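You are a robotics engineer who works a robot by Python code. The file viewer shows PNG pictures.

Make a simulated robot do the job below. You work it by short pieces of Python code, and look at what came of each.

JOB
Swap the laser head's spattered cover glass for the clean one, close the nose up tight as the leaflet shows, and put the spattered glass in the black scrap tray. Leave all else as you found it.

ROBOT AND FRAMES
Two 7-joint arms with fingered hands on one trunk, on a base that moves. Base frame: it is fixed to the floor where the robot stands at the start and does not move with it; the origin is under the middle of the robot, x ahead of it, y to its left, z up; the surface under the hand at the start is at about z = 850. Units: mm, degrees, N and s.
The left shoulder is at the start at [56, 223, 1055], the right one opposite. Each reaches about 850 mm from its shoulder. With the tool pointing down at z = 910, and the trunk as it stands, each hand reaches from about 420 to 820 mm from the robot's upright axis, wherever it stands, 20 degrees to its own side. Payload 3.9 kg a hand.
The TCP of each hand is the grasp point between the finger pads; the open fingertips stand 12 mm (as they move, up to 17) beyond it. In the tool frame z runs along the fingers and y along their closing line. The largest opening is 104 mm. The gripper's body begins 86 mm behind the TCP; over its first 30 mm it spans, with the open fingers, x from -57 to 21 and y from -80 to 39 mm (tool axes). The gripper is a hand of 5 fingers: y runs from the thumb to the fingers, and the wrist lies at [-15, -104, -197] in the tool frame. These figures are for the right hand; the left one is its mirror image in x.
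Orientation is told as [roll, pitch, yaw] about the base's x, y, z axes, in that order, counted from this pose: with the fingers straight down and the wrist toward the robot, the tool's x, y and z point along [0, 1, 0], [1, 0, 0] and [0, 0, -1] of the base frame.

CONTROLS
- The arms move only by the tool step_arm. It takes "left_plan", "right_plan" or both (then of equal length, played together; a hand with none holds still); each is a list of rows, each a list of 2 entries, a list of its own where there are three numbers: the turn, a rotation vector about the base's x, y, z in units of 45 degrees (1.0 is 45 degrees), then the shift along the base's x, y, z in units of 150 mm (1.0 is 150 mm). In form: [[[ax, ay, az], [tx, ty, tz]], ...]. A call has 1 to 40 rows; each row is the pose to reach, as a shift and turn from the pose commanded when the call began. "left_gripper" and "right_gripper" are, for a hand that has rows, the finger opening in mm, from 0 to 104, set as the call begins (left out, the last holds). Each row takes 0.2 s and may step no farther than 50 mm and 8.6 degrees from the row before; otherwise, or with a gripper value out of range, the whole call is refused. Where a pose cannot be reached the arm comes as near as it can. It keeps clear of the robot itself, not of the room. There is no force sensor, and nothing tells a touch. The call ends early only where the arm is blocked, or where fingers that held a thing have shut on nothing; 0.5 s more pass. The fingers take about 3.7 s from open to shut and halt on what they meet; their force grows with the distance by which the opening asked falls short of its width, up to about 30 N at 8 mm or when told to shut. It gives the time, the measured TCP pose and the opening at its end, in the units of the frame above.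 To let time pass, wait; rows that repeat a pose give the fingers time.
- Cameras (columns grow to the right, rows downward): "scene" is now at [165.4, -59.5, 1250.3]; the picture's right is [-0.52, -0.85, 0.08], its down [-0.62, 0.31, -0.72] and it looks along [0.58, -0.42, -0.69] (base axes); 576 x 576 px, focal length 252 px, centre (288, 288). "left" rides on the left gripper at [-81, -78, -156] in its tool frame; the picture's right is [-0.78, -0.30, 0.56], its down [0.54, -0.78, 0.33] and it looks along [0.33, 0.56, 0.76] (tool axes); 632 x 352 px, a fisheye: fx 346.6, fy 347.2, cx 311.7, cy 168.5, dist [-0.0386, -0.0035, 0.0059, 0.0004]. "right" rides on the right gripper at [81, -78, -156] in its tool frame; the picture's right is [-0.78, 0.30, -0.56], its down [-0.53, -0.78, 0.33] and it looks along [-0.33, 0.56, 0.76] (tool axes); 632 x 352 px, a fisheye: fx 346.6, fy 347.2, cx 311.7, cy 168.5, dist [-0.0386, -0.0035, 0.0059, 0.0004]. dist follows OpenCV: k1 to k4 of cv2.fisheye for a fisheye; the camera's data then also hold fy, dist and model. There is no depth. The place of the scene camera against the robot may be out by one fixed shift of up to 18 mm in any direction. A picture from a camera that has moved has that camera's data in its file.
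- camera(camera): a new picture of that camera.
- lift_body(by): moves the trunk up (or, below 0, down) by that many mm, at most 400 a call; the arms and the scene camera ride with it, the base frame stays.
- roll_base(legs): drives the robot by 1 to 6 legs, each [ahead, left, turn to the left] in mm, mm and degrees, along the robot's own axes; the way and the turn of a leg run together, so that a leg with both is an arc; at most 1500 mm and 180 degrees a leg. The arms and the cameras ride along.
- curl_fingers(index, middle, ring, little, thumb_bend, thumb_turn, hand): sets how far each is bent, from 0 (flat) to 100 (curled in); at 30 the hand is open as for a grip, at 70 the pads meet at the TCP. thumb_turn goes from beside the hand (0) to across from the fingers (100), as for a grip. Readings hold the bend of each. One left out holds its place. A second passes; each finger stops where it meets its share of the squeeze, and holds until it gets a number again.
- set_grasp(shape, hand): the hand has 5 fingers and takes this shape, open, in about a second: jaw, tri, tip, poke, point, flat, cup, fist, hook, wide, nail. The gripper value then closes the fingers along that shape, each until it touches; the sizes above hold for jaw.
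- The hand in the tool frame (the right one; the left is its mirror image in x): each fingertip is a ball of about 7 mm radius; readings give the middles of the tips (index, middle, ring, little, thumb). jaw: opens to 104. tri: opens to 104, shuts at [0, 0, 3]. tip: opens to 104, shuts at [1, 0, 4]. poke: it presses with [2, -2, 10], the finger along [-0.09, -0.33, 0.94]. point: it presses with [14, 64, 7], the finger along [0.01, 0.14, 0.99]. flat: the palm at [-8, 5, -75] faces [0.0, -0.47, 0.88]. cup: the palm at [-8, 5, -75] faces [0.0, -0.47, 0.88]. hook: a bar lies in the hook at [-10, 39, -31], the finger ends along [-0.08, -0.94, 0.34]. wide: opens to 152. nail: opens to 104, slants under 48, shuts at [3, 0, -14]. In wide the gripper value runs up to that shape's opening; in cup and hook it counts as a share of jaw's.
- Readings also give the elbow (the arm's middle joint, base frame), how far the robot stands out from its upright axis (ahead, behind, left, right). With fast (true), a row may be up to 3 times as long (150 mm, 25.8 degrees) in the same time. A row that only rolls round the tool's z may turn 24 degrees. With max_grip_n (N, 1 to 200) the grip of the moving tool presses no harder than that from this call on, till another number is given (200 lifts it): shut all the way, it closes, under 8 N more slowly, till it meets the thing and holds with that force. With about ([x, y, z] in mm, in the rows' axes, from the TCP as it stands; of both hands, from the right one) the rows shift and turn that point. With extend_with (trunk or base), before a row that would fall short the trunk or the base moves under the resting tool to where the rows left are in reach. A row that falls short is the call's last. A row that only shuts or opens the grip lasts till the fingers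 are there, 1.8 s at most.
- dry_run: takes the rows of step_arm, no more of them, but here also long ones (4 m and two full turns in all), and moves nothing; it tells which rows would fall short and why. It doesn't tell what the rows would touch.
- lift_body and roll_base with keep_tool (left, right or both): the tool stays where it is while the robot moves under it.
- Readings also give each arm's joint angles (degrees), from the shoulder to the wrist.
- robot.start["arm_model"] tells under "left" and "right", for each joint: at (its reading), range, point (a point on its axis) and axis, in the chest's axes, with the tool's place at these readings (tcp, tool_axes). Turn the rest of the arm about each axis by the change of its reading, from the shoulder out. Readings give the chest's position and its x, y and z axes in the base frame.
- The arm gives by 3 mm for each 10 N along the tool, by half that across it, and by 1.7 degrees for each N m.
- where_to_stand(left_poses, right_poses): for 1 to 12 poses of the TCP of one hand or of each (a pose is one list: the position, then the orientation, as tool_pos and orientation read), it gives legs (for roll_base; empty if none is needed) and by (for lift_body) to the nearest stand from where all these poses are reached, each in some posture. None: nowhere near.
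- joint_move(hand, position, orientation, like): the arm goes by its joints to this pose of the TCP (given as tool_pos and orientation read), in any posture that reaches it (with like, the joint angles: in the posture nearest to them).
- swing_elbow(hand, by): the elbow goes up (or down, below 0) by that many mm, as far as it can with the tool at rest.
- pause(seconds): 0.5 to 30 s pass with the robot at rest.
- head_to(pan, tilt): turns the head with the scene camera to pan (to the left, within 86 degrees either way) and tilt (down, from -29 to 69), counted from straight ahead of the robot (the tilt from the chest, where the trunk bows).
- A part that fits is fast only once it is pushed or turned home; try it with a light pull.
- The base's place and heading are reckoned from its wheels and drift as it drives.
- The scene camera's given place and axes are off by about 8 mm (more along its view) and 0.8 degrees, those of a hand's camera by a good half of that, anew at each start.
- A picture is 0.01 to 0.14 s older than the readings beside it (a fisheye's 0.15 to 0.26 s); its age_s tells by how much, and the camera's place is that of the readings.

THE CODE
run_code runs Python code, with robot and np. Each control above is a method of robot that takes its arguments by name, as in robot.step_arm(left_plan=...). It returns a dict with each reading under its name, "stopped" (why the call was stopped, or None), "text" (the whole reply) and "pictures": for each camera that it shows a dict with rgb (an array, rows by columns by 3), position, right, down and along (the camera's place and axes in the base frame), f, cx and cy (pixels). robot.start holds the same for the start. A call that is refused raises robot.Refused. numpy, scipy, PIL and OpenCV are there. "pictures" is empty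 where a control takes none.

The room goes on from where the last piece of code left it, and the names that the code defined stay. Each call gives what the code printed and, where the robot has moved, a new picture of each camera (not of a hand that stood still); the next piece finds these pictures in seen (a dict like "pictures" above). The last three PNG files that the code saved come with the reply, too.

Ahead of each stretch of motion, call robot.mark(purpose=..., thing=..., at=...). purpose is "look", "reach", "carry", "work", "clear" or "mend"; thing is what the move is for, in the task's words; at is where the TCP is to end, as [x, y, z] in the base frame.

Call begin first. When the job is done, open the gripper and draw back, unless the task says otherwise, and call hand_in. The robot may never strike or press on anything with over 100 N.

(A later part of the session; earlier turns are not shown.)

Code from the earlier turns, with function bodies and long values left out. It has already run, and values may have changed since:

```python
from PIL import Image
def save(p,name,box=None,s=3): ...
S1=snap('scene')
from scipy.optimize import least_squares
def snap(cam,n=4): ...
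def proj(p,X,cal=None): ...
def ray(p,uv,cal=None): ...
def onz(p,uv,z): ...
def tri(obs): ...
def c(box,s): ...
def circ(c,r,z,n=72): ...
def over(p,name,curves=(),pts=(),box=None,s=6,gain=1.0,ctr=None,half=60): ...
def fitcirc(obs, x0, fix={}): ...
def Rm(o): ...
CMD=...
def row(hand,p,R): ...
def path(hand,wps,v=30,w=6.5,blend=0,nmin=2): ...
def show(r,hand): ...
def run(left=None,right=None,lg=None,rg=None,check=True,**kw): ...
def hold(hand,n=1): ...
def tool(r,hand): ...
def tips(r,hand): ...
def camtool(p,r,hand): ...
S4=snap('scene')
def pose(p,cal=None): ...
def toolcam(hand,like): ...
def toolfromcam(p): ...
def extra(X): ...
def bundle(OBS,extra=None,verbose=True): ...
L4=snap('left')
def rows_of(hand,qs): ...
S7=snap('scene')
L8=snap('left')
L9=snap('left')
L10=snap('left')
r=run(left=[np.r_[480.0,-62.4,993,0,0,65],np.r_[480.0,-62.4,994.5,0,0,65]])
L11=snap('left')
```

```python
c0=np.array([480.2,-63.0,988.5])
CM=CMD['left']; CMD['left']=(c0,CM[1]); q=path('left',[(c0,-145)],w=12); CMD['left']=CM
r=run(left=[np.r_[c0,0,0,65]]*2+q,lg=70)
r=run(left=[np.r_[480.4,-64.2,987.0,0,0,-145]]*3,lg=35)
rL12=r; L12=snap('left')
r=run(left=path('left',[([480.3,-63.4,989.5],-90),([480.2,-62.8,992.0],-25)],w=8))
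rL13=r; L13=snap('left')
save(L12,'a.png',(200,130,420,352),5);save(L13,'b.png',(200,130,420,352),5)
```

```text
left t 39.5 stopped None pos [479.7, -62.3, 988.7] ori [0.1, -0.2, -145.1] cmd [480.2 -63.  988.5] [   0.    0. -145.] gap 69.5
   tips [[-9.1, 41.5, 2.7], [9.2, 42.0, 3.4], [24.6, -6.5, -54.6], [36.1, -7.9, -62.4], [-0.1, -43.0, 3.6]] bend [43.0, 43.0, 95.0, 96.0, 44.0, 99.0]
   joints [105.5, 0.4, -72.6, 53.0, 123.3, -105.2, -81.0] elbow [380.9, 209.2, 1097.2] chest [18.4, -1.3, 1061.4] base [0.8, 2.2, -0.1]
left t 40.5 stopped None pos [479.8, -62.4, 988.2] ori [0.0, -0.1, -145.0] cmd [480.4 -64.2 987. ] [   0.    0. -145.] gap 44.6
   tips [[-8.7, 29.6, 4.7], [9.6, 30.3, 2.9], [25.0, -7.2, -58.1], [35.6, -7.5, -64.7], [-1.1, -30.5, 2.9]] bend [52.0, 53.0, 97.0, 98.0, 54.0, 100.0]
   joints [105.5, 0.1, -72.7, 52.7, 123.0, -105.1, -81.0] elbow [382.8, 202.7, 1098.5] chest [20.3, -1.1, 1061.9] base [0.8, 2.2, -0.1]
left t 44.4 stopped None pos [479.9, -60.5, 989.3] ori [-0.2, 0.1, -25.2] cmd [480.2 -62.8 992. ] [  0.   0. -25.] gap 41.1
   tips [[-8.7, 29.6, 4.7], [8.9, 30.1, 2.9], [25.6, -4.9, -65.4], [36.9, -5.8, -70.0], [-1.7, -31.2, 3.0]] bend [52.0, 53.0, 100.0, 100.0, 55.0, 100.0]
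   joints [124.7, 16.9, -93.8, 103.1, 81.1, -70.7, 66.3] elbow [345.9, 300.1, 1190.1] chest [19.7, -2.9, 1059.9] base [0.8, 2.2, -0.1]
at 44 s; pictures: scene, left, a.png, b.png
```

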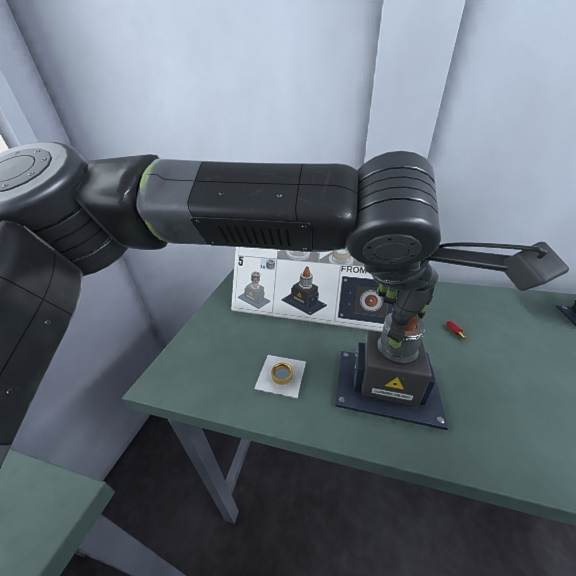

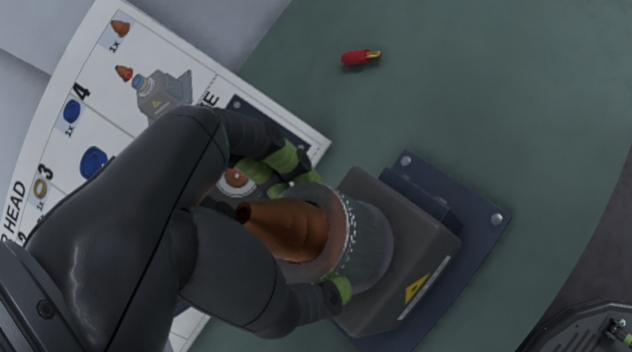

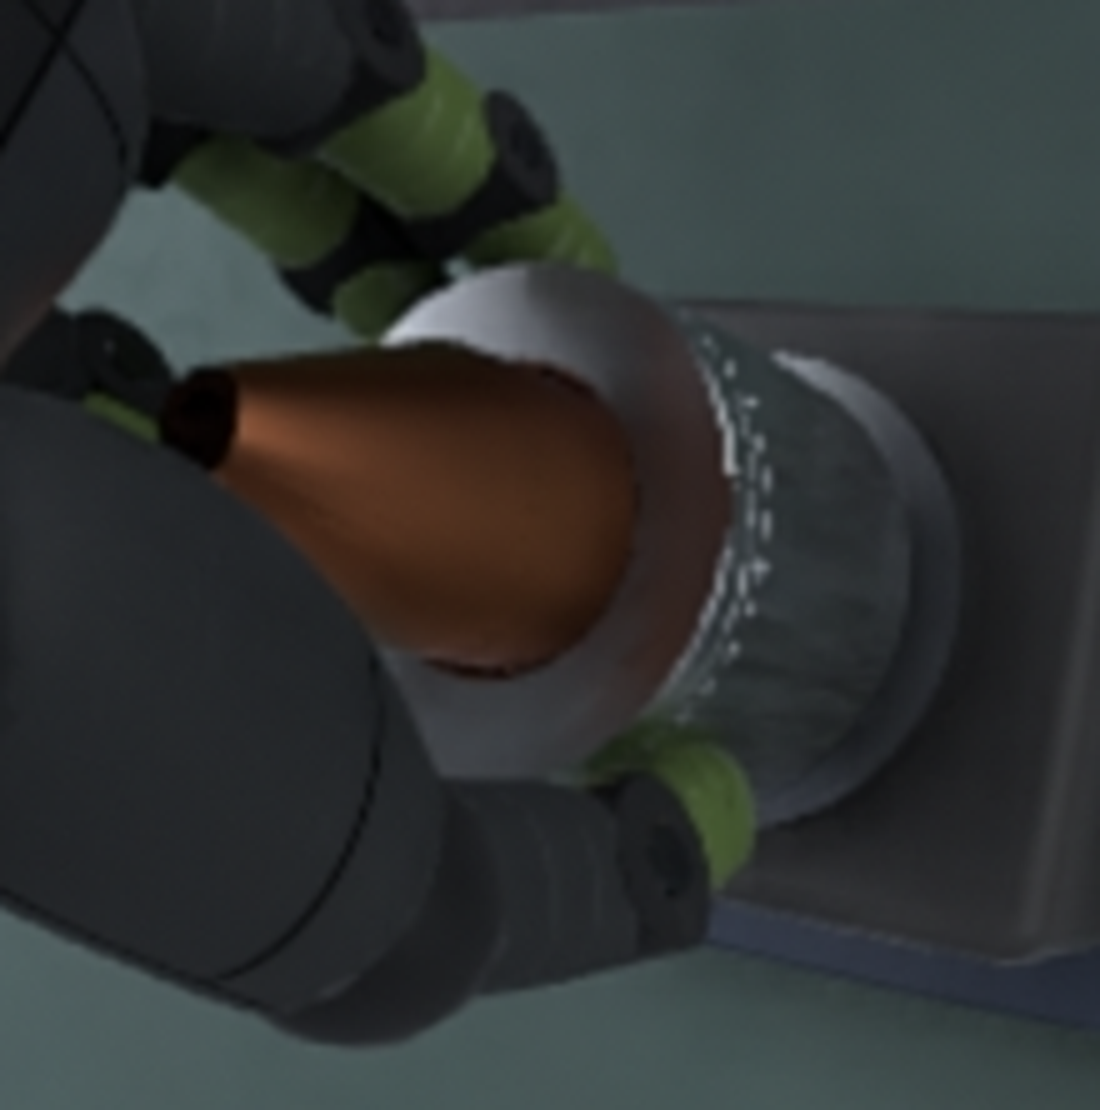

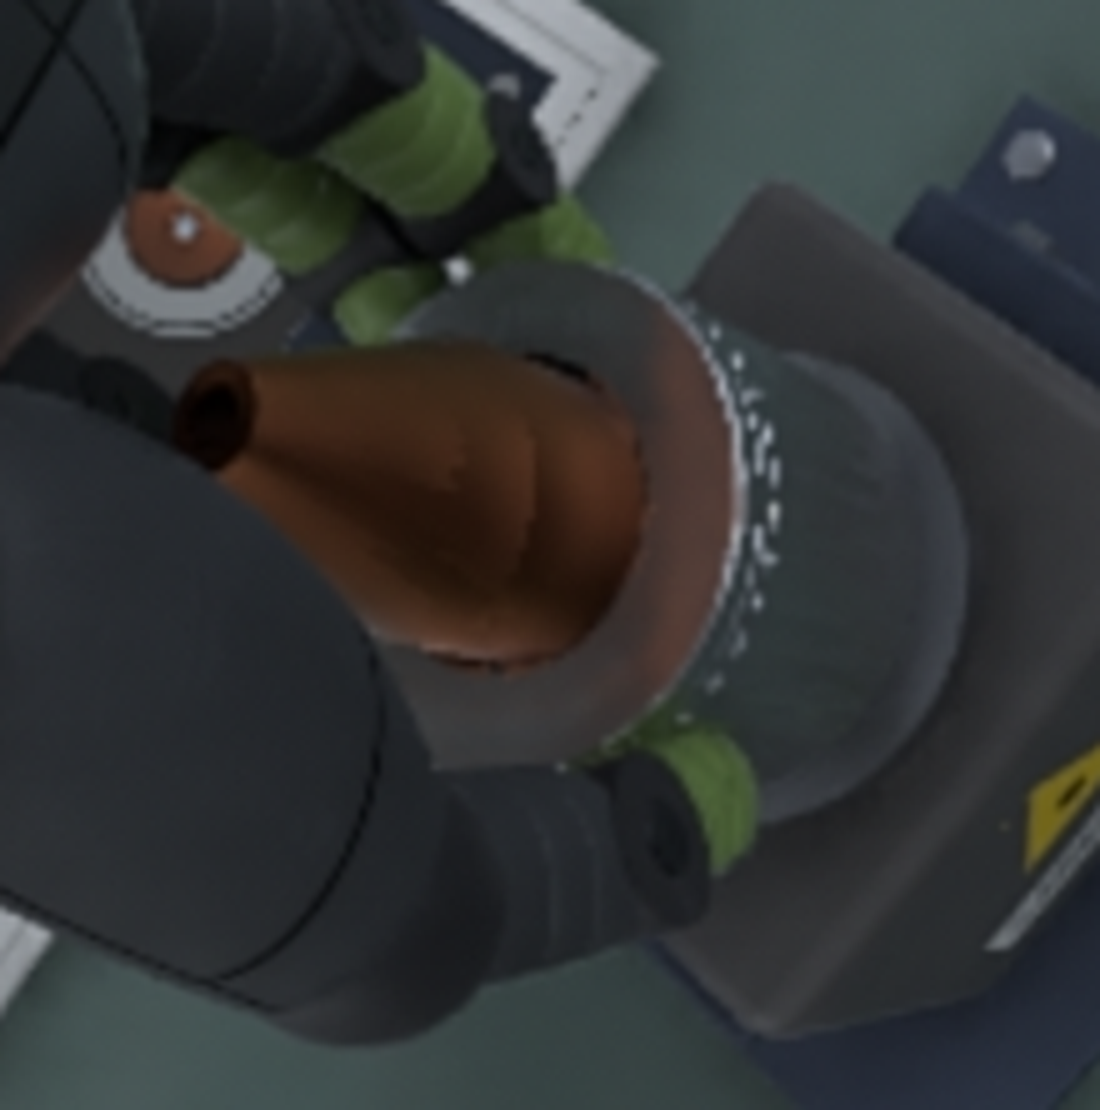

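```python
def localize(p,pts,circs=(),sp=(1.5,1.5,1.5,.6,.6,.6),verbose=True):
    sp=np.array(sp)
    def f(d):
        p['d']=d.copy(); res=[d/sp]
        for Xk,uv in pts: res.append((proj(p,Xk)[0]-uv)/0.35)
        for (cx,cy,z,rr),uvs in circs: res.append([(np.linalg.norm(onz(p,uv,z)[:2]-[cx,cy])-rr)/0.3 for uv in uvs])
        return np.concatenate(res)
    s=least_squares(f,np.zeros(6)); f(s.x)
    if verbose: print('d',s.x,'res',np.array(s.fun[6:]).round(1))
ims=[]
for p in [L4,L8,L12]:
    a_=np.clip(p['rgb']*1.8,0,255).astype(np.uint8)
    ims.append(np.asarray(Image.fromarray(a_).crop((220,190,500,270)).resize((1680,480),Image.BICUBIC)))
Image.fromarray(np.vstack(ims)).save('a.png')
ims=[]
for p in [S1,S4,S7,snap('scene')]:
    a_=np.clip(p['rgb']*1.3,0,255).astype(np.uint8)
    ims.append(np.asarray(Image.fromarray(a_).crop((372,295,432,375)).resize((420,560),Image.BICUBIC)))
Image.fromarray(np.hstack(ims)).save('b.png')
```

```text
at 44 s; pictures: a.png, b.png
```

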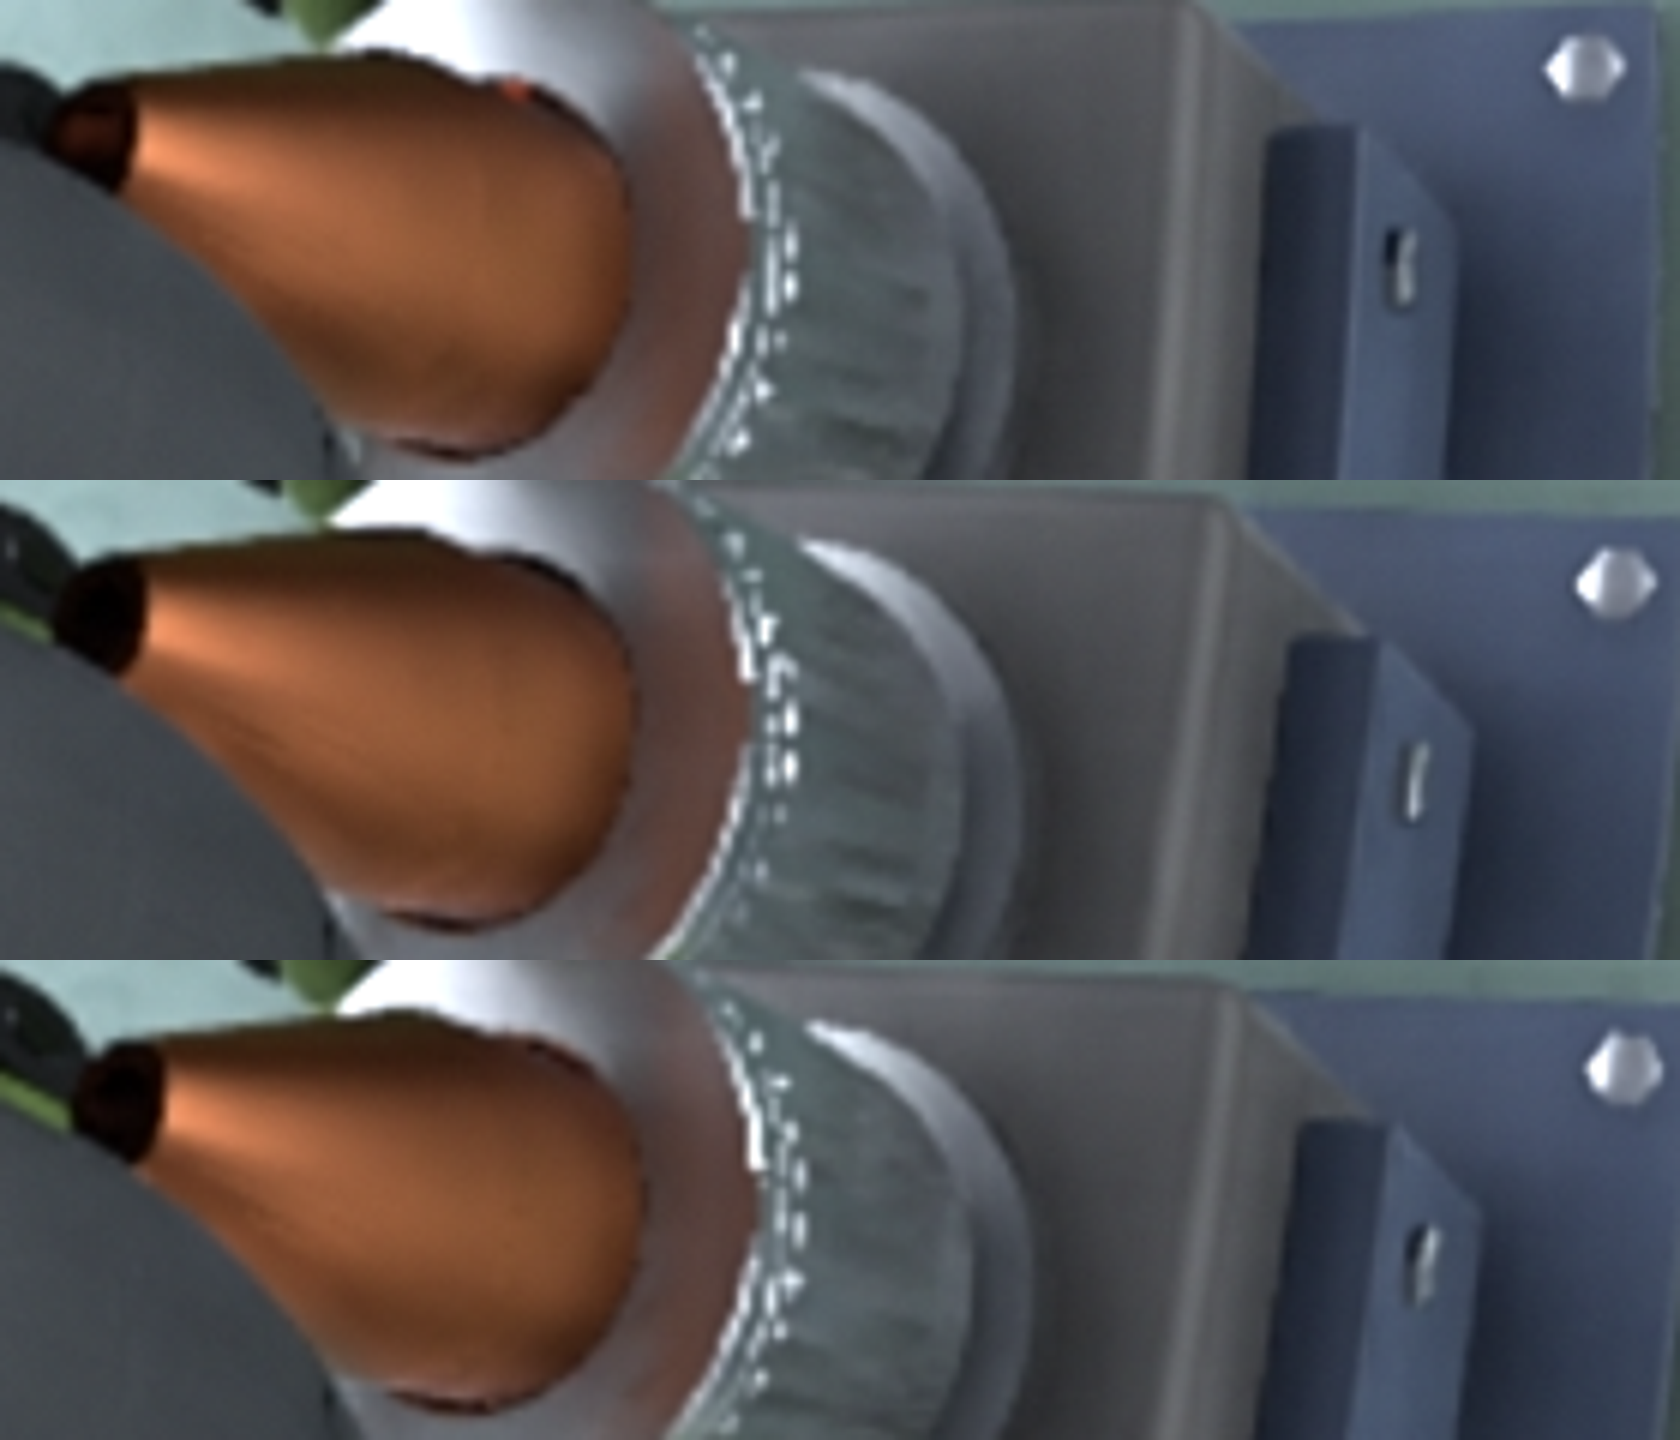

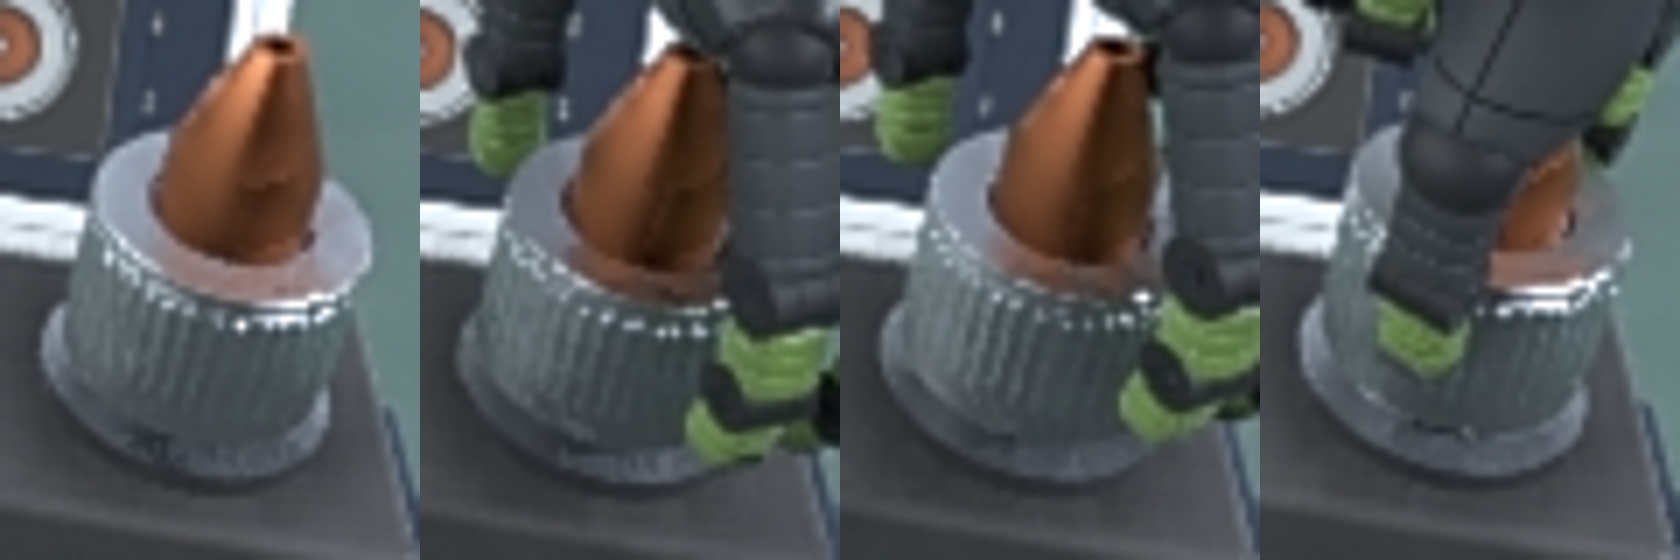

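```python
r=run(left=path('left',[([480.0,-62.4,993.0],65)],w=8))
rL14=r; L14=snap('left'); S14=snap('scene')
save(L14,'b.png',(200,130,420,352),5); save(S14,'a.png',(362,290,442,380),8)
```

```text
left t 47.7 stopped None pos [480.0, -61.6, 990.4] ori [-0.1, 0.2, 65.1] cmd [480.  -62.4 993. ] [ 0.  0. 65.] gap 40.1
   tips [[-8.2, 29.4, 4.1], [9.1, 28.9, 3.6], [25.6, -4.9, -65.4], [36.9, -5.8, -70.0], [0.1, -32.0, 3.2]] bend [53.0, 53.0, 100.0, 100.0, 55.0, 100.0]
   joints [126.8, -10.0, -99.3, 71.5, 96.9, -114.9, 138.9] elbow [340.1, 147.3, 1199.6] chest [18.9, -2.9, 1061.6] base [0.8, 2.2, -0.1]
at 48 s; pictures: scene, left, b.png, a.png
```

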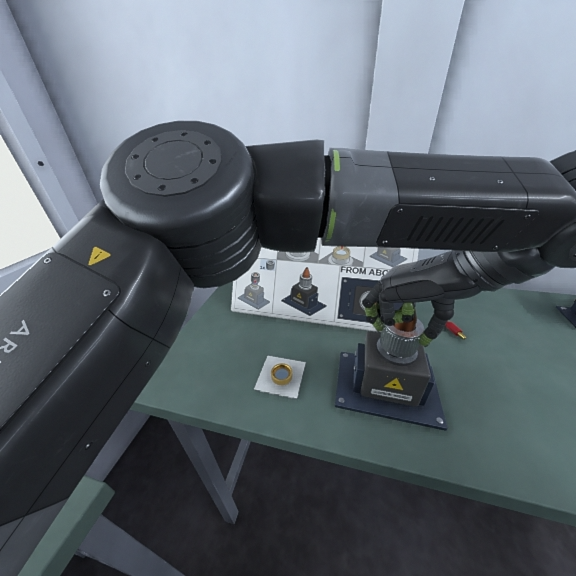

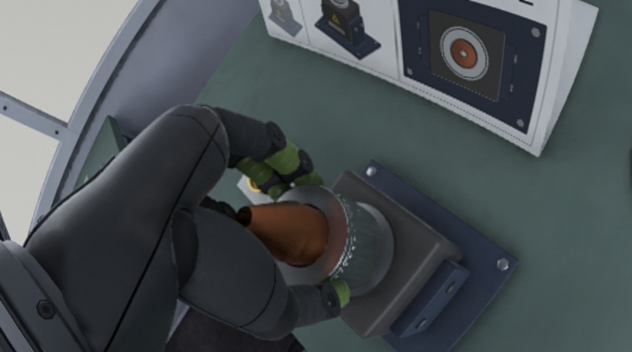

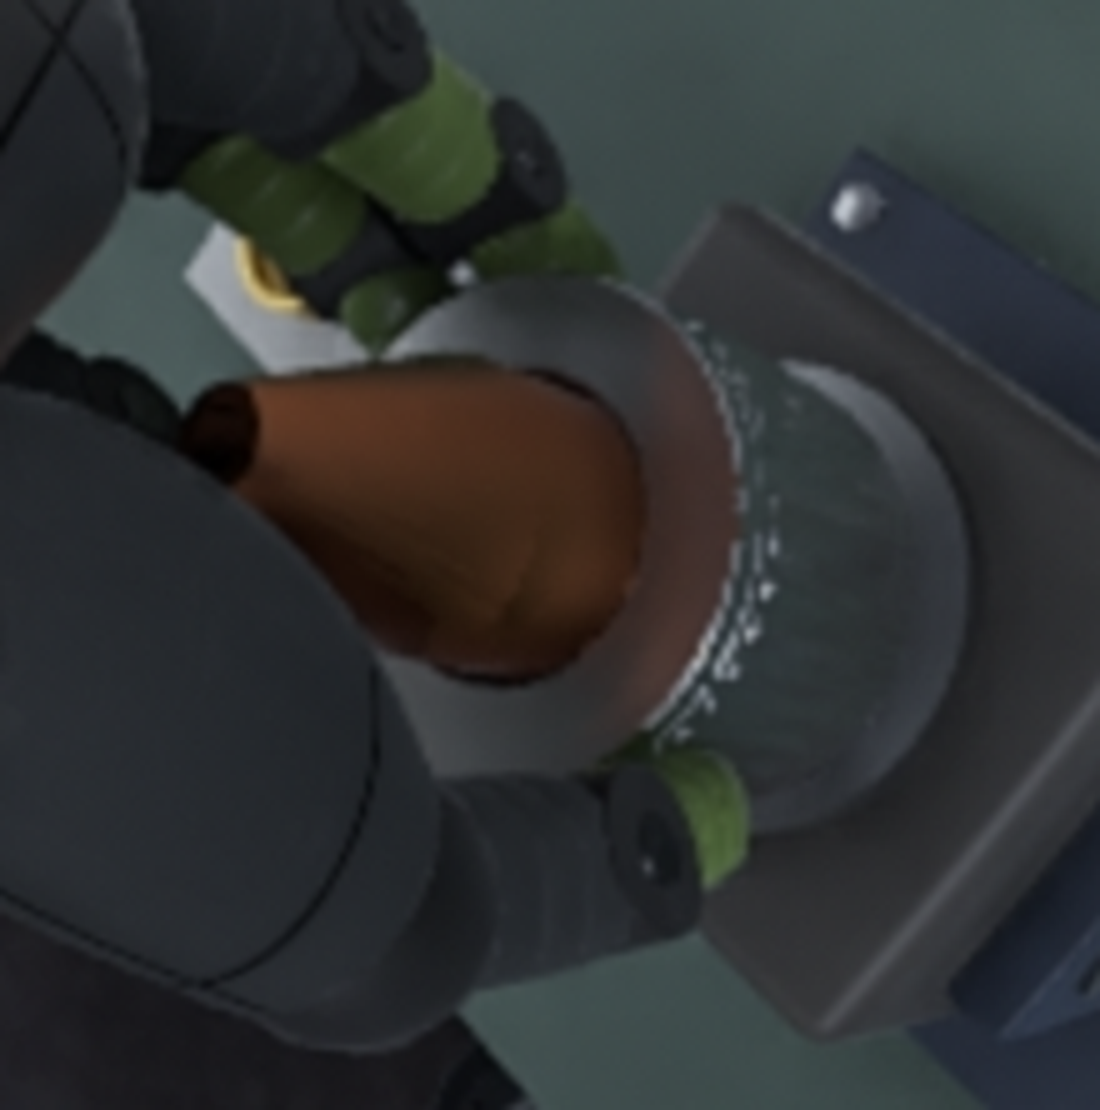

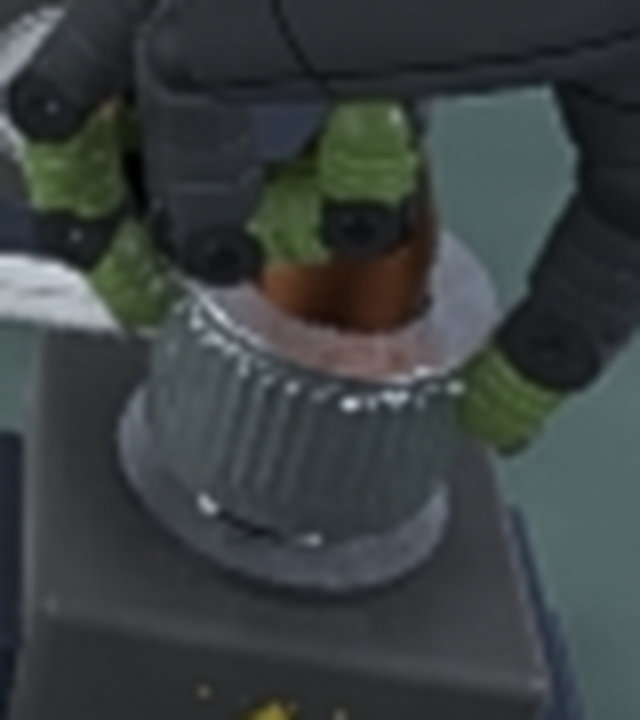

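```python
def wind(c0,y0,y1,g=70):
    CM=CMD['left']; CMD['left']=(np.array(c0,float),CM[1]); q=path('left',[(c0,y1)],w=12); CMD['left']=CM
    return run(left=[np.r_[c0,0,0,y0]]*2+q,lg=g)
r=wind([480.2,-63.0,989.3],65,-145)
r=run(left=[np.r_[480.4,-64.0,987.8,0,0,-145]]*3,lg=35)
rL15=r; L15=snap('left')
r=run(left=path('left',[([480.3,-63.4,990.3],-90),([480.2,-62.9,992.8],-40)],w=8))
rL16=r; L16=snap('left')
save(L15,'a.png',(200,130,420,352),5);save(L16,'b.png',(200,130,420,352),5)
```

```text
left t 52.5 stopped None pos [480.1, -62.4, 990.0] ori [0.0, 0.0, -144.8] cmd [480.2 -63.  989.3] [   0.    0. -145.] gap 69.2
   tips [[-8.7, 42.1, 3.7], [8.4, 41.9, 4.0], [24.9, -6.7, -54.8], [37.0, -8.4, -62.1], [-0.3, -43.5, 2.5]] bend [43.0, 43.0, 95.0, 96.0, 44.0, 99.0]
   joints [105.4, 0.2, -71.5, 52.9, 122.2, -105.7, -80.4] elbow [382.0, 204.8, 1096.9] chest [19.4, -1.8, 1060.4] base [0.8, 2.2, -0.1]
left t 53.5 stopped None pos [482.2, -61.7, 989.5] ori [-0.1, -0.1, -144.8] cmd [480.4 -64.  987.8] [   0.    0. -145.] gap 45.0
   tips [[-7.5, 31.0, 4.4], [9.0, 30.9, 3.9], [25.5, -6.4, -59.4], [35.6, -7.7, -64.6], [0.5, -29.6, 3.5]] bend [52.0, 52.0, 97.0, 98.0, 55.0, 100.0]
   joints [105.3, 0.0, -71.6, 52.6, 122.1, -105.7, -80.6] elbow [382.9, 205.3, 1095.4] chest [19.8, -1.3, 1060.4] base [0.8, 2.2, -0.1]
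left t 57.1 stopped None pos [480.3, -63.1, 990.6] ori [-0.1, 0.3, -40.2] cmd [480.2 -62.9 992.8] [  0.   0. -40.] gap 40.8
   tips [[-8.8, 30.8, 3.9], [8.6, 29.5, 4.4], [25.2, -4.6, -65.1], [36.9, -5.6, -70.6], [-0.9, -31.3, 4.4]] bend [52.0, 52.0, 100.0, 100.0, 55.0, 100.0]
   joints [120.7, 19.8, -90.6, 101.9, 84.9, -65.7, 47.4] elbow [348.1, 314.5, 1171.2] chest [19.6, -1.3, 1060.6] base [0.8, 2.2, -0.1]
at 57 s; pictures: scene, left, a.png, b.png
```

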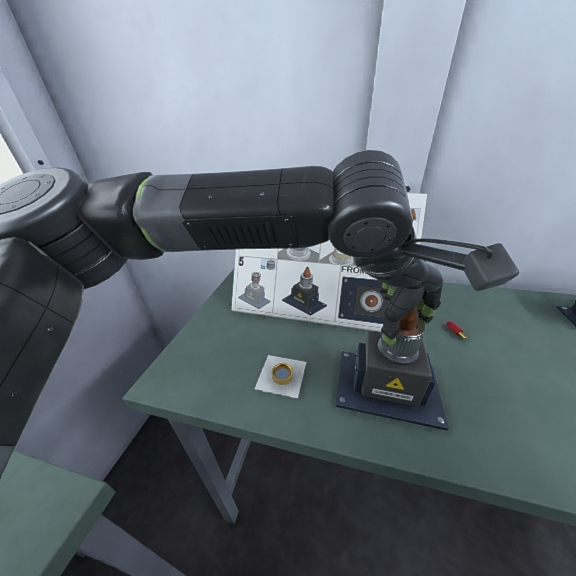

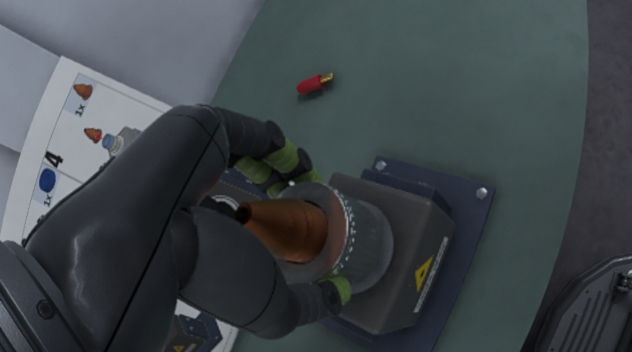

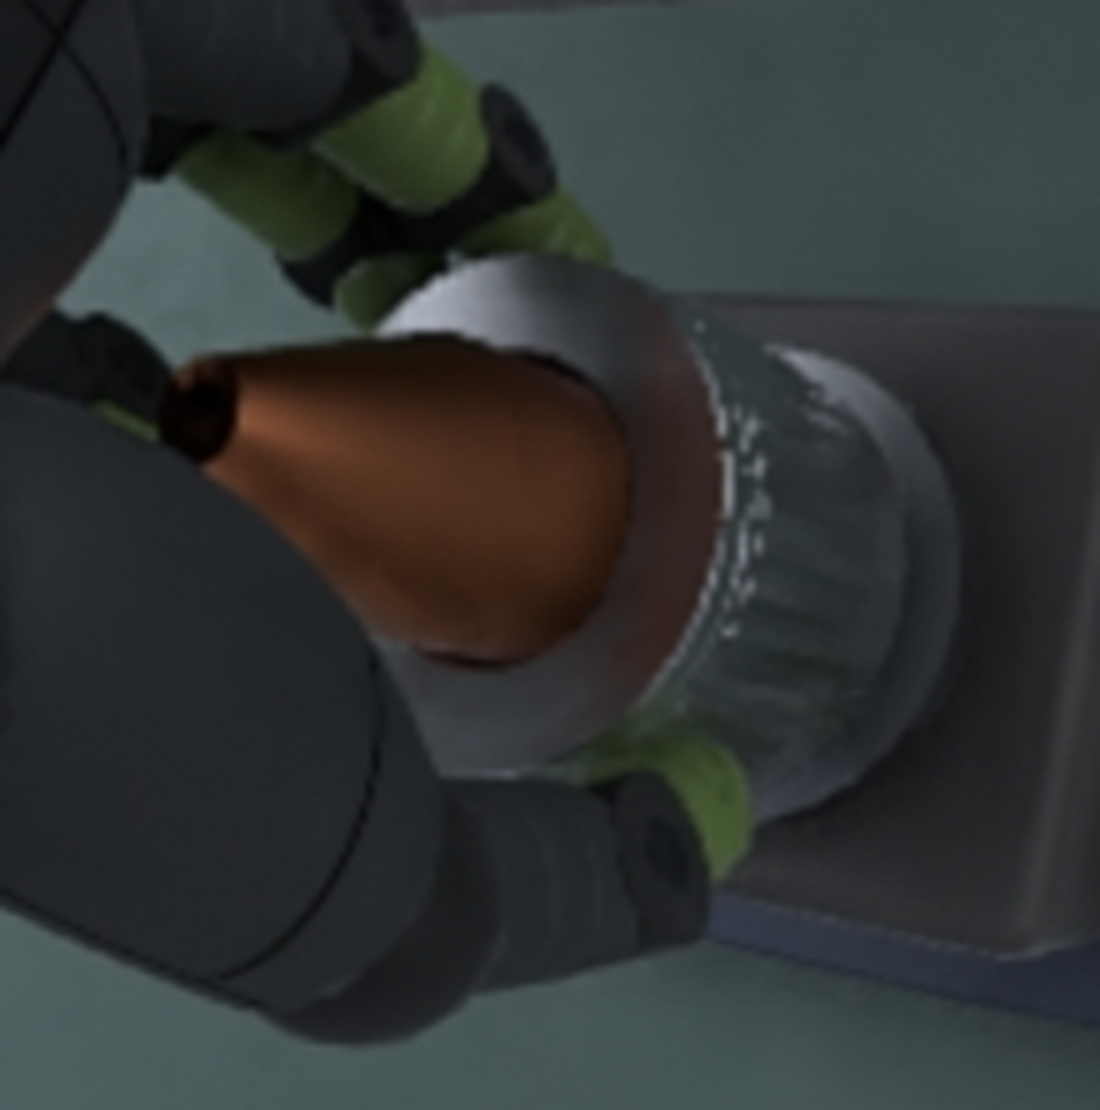

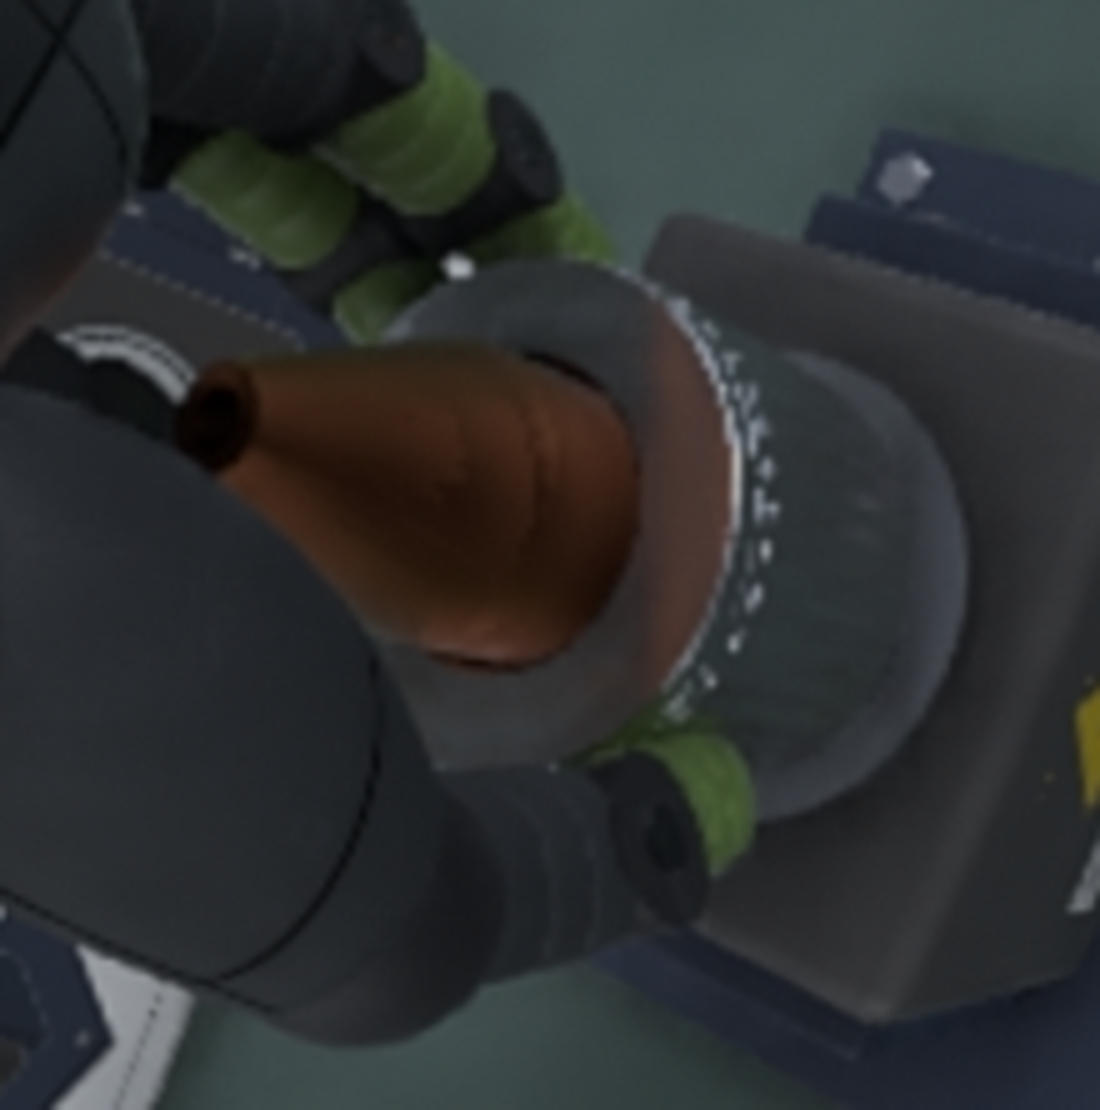

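```python
r=run(left=path('left',[([480.0,-62.4,994.0],65)],w=8))
rL17=r; L17=snap('left'); S17=snap('scene')
save(L17,'b.png',(200,130,420,352),5); save(S17,'a.png',(362,290,442,380),8)
```

```text
left t 60.7 stopped None pos [480.2, -62.2, 991.4] ori [0.2, 0.2, 65.2] cmd [480.  -62.4 994. ] [ 0.  0. 65.] gap 40.9
   tips [[-8.3, 29.7, 4.1], [8.3, 30.1, 3.9], [25.2, -4.6, -65.1], [36.9, -5.6, -70.6], [0.4, -32.3, 2.6]] bend [53.0, 53.0, 100.0, 100.0, 55.0, 100.0]
   joints [126.9, -10.2, -99.4, 71.2, 97.1, -115.0, 138.7] elbow [339.4, 148.0, 1202.7] chest [18.8, -3.0, 1062.5] base [0.8, 2.2, -0.1]
at 61 s; pictures: scene, left, b.png, a.png
```

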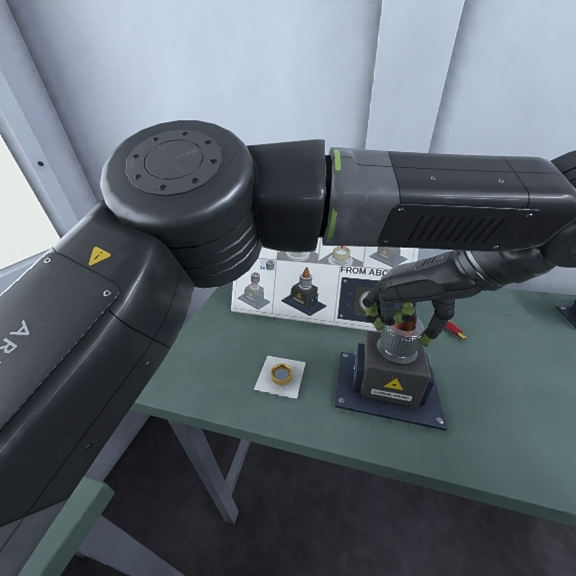

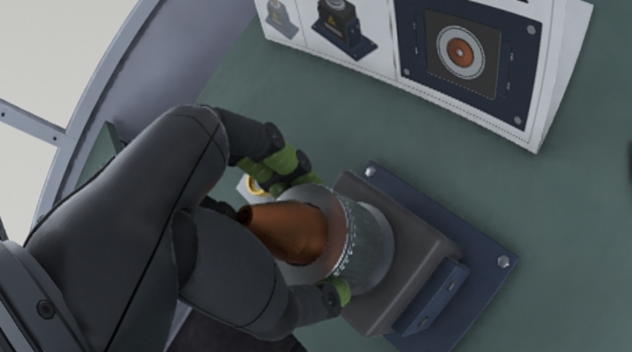

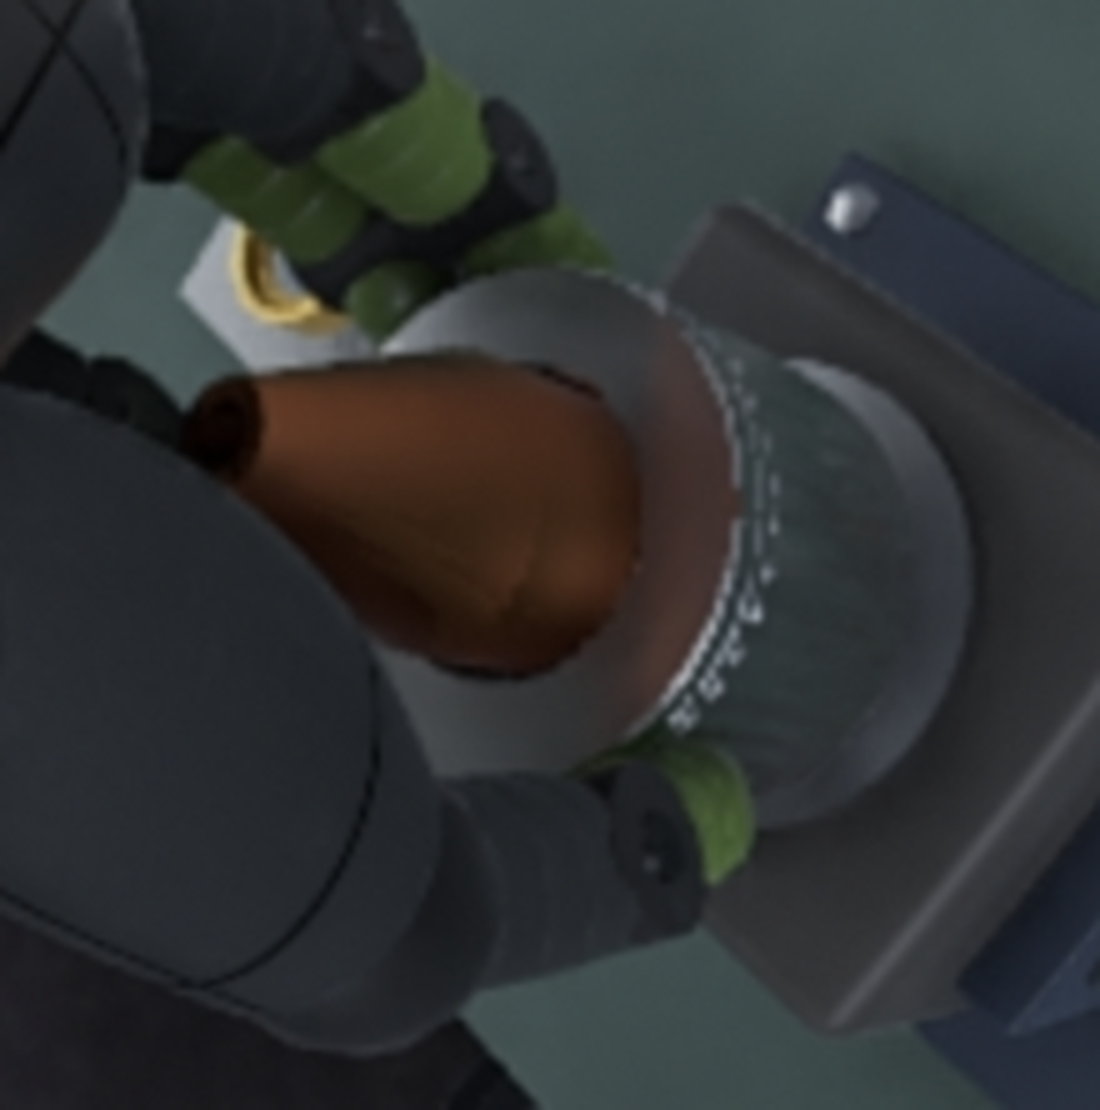

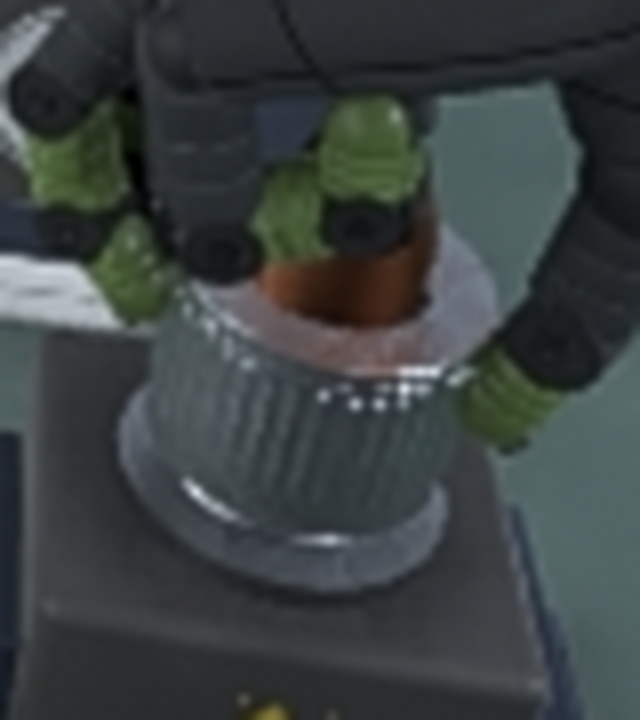

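```python
r=wind([480.2,-63.0,990.0],65,-150)
r=run(left=[np.r_[480.0,-64.0,988.5,0,0,-150]]*3,lg=35)
rL18=r; L18=snap('left')
r=run(left=path('left',[([480.2,-63.5,990.8],-105),([480.2,-63.1,993.3],-60)],w=8))
rL19=r; L19=snap('left')
save(L18,'a.png',(200,130,420,352),5);save(L19,'b.png',(200,130,420,352),5)
```

```text
left t 65.5 stopped None pos [480.2, -63.2, 992.5] ori [0.1, -0.4, -150.0] cmd [480.2 -63.  990. ] [   0.    0. -150.] gap 71.0
   tips [[-7.9, 42.2, 4.0], [9.3, 42.1, 3.9], [25.1, -7.3, -55.4], [36.8, -8.7, -61.8], [0.1, -42.9, 2.9]] bend [43.0, 43.0, 95.0, 96.0, 43.0, 99.0]
   joints [106.9, -1.7, -74.2, 49.2, 124.8, -108.3, -86.5] elbow [379.3, 193.3, 1101.6] chest [18.2, -2.3, 1062.1] base [0.8, 2.2, -0.1]
left t 66.8 stopped None pos [480.1, -63.4, 988.8] ori [0.1, 0.3, -149.9] cmd [480.  -64.  988.5] [   0.    0. -150.] gap 42.4
   tips [[-8.8, 30.3, 4.3], [8.3, 30.0, 4.4], [25.1, -6.4, -58.8], [36.5, -8.1, -64.9], [0.4, -31.1, 3.1]] bend [52.0, 53.0, 97.0, 99.0, 55.0, 100.0]
   joints [107.5, -1.5, -76.3, 49.6, 126.0, -107.1, -87.0] elbow [381.7, 195.9, 1106.4] chest [18.2, -2.3, 1062.5] base [0.8, 2.2, -0.1]
left t 70.1 stopped None pos [479.6, -62.4, 991.1] ori [-0.1, 0.2, -60.1] cmd [480.2 -63.1 993.3] [  0.   0. -60.] gap 40.6
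   tips [[-8.8, 30.3, 4.3], [8.3, 30.0, 4.4], [26.2, -4.9, -65.9], [37.3, -5.7, -69.3], [-0.5, -31.2, 3.7]] bend [52.0, 53.0, 100.0, 100.0, 55.0, 100.0]
   joints [121.0, 21.8, -92.9, 97.6, 99.6, -57.0, 18.8] elbow [344.8, 326.2, 1169.5] chest [20.3, -2.0, 1060.9] base [0.8, 2.2, -0.1]
at 70 s; pictures: scene, left, a.png, b.png
```

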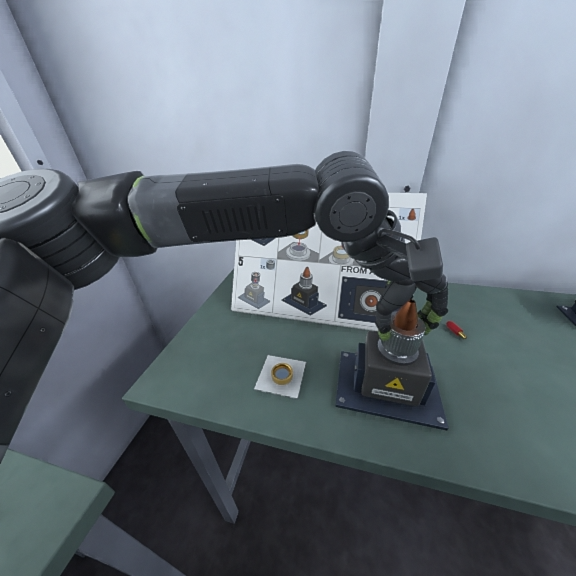

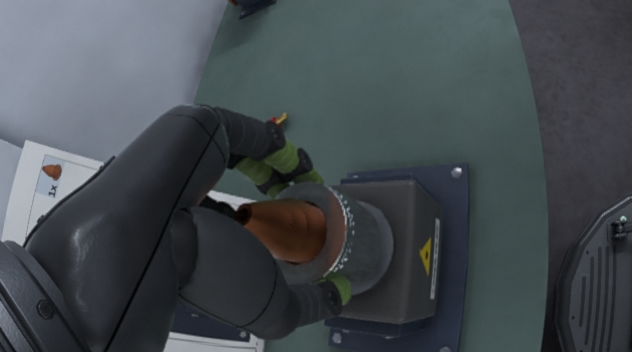

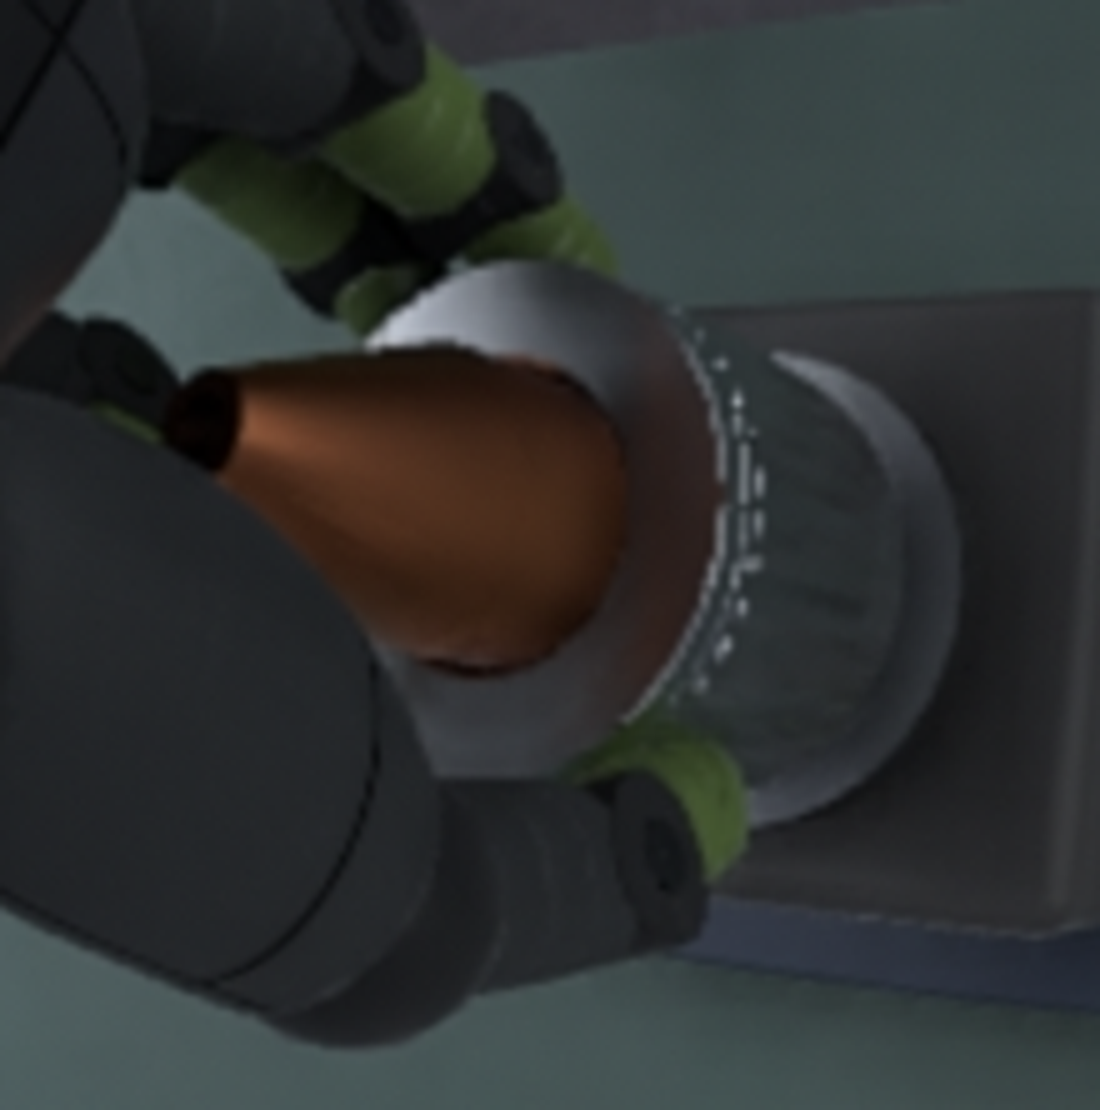

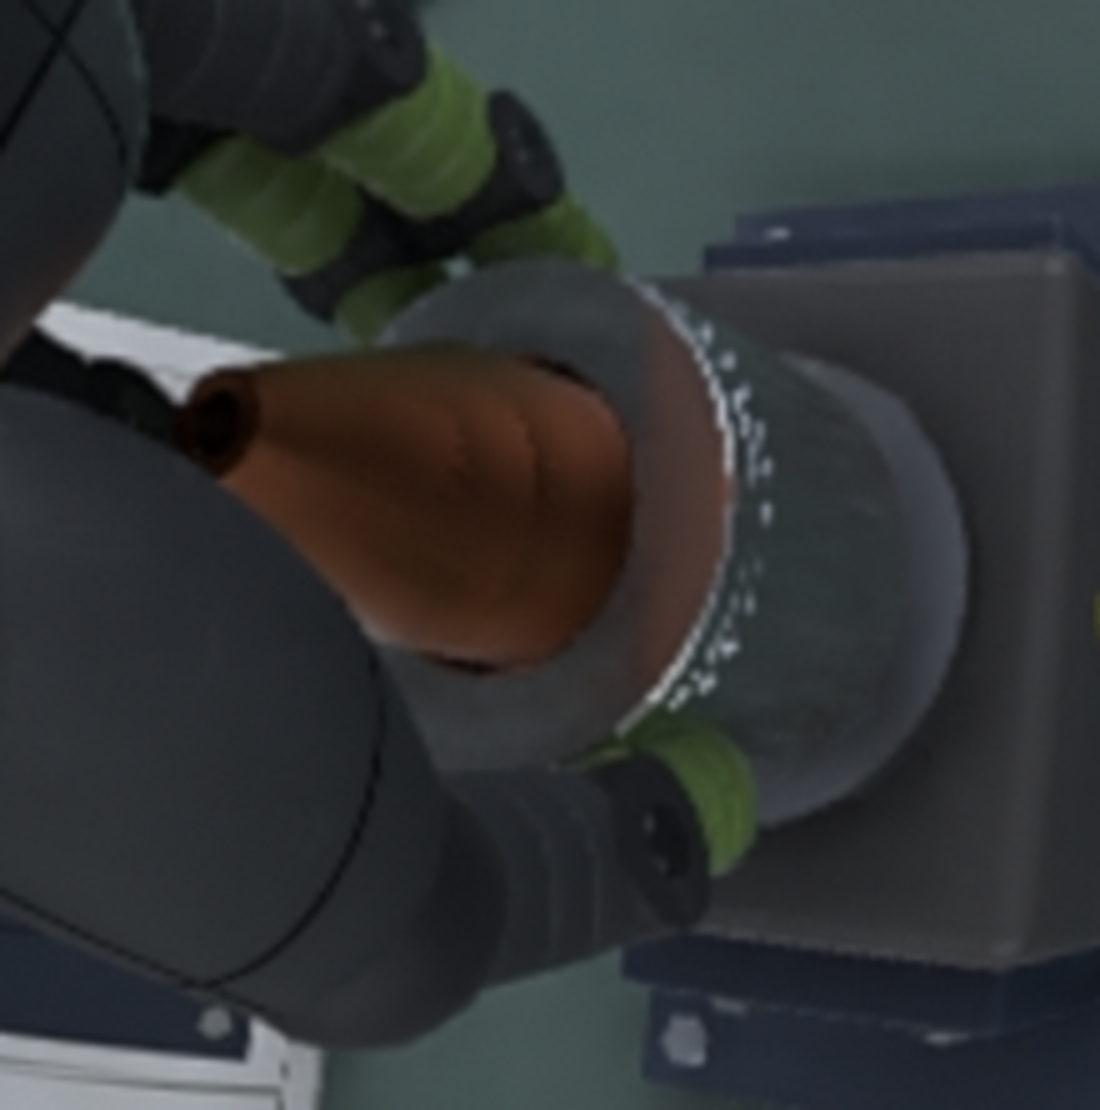

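```python
r=run(left=path('left',[([480.0,-62.4,995.0],70)],w=8))
rL20=r; L20=snap('left'); S20=snap('scene')
save(L20,'b.png',(200,130,420,352),5); save(S20,'a.png',(362,290,442,380),8)
```

```text
left t 74.4 stopped None pos [480.0, -62.7, 991.8] ori [-0.1, 0.0, 69.9] cmd [480.  -62.4 995. ] [ 0.  0. 70.] gap 40.4
   tips [[-7.6, 29.5, 4.1], [8.6, 29.0, 4.6], [26.2, -4.9, -65.9], [37.3, -5.7, -69.3], [0.1, -32.4, 3.3]] bend [53.0, 53.0, 100.0, 100.0, 55.0, 100.0]
   joints [128.4, -11.7, -102.3, 68.6, 101.1, -114.8, 141.6] elbow [334.4, 137.3, 1206.2] chest [18.5, -3.3, 1062.1] base [0.8, 2.2, -0.1]
at 74 s; pictures: scene, left, b.png, a.png
```

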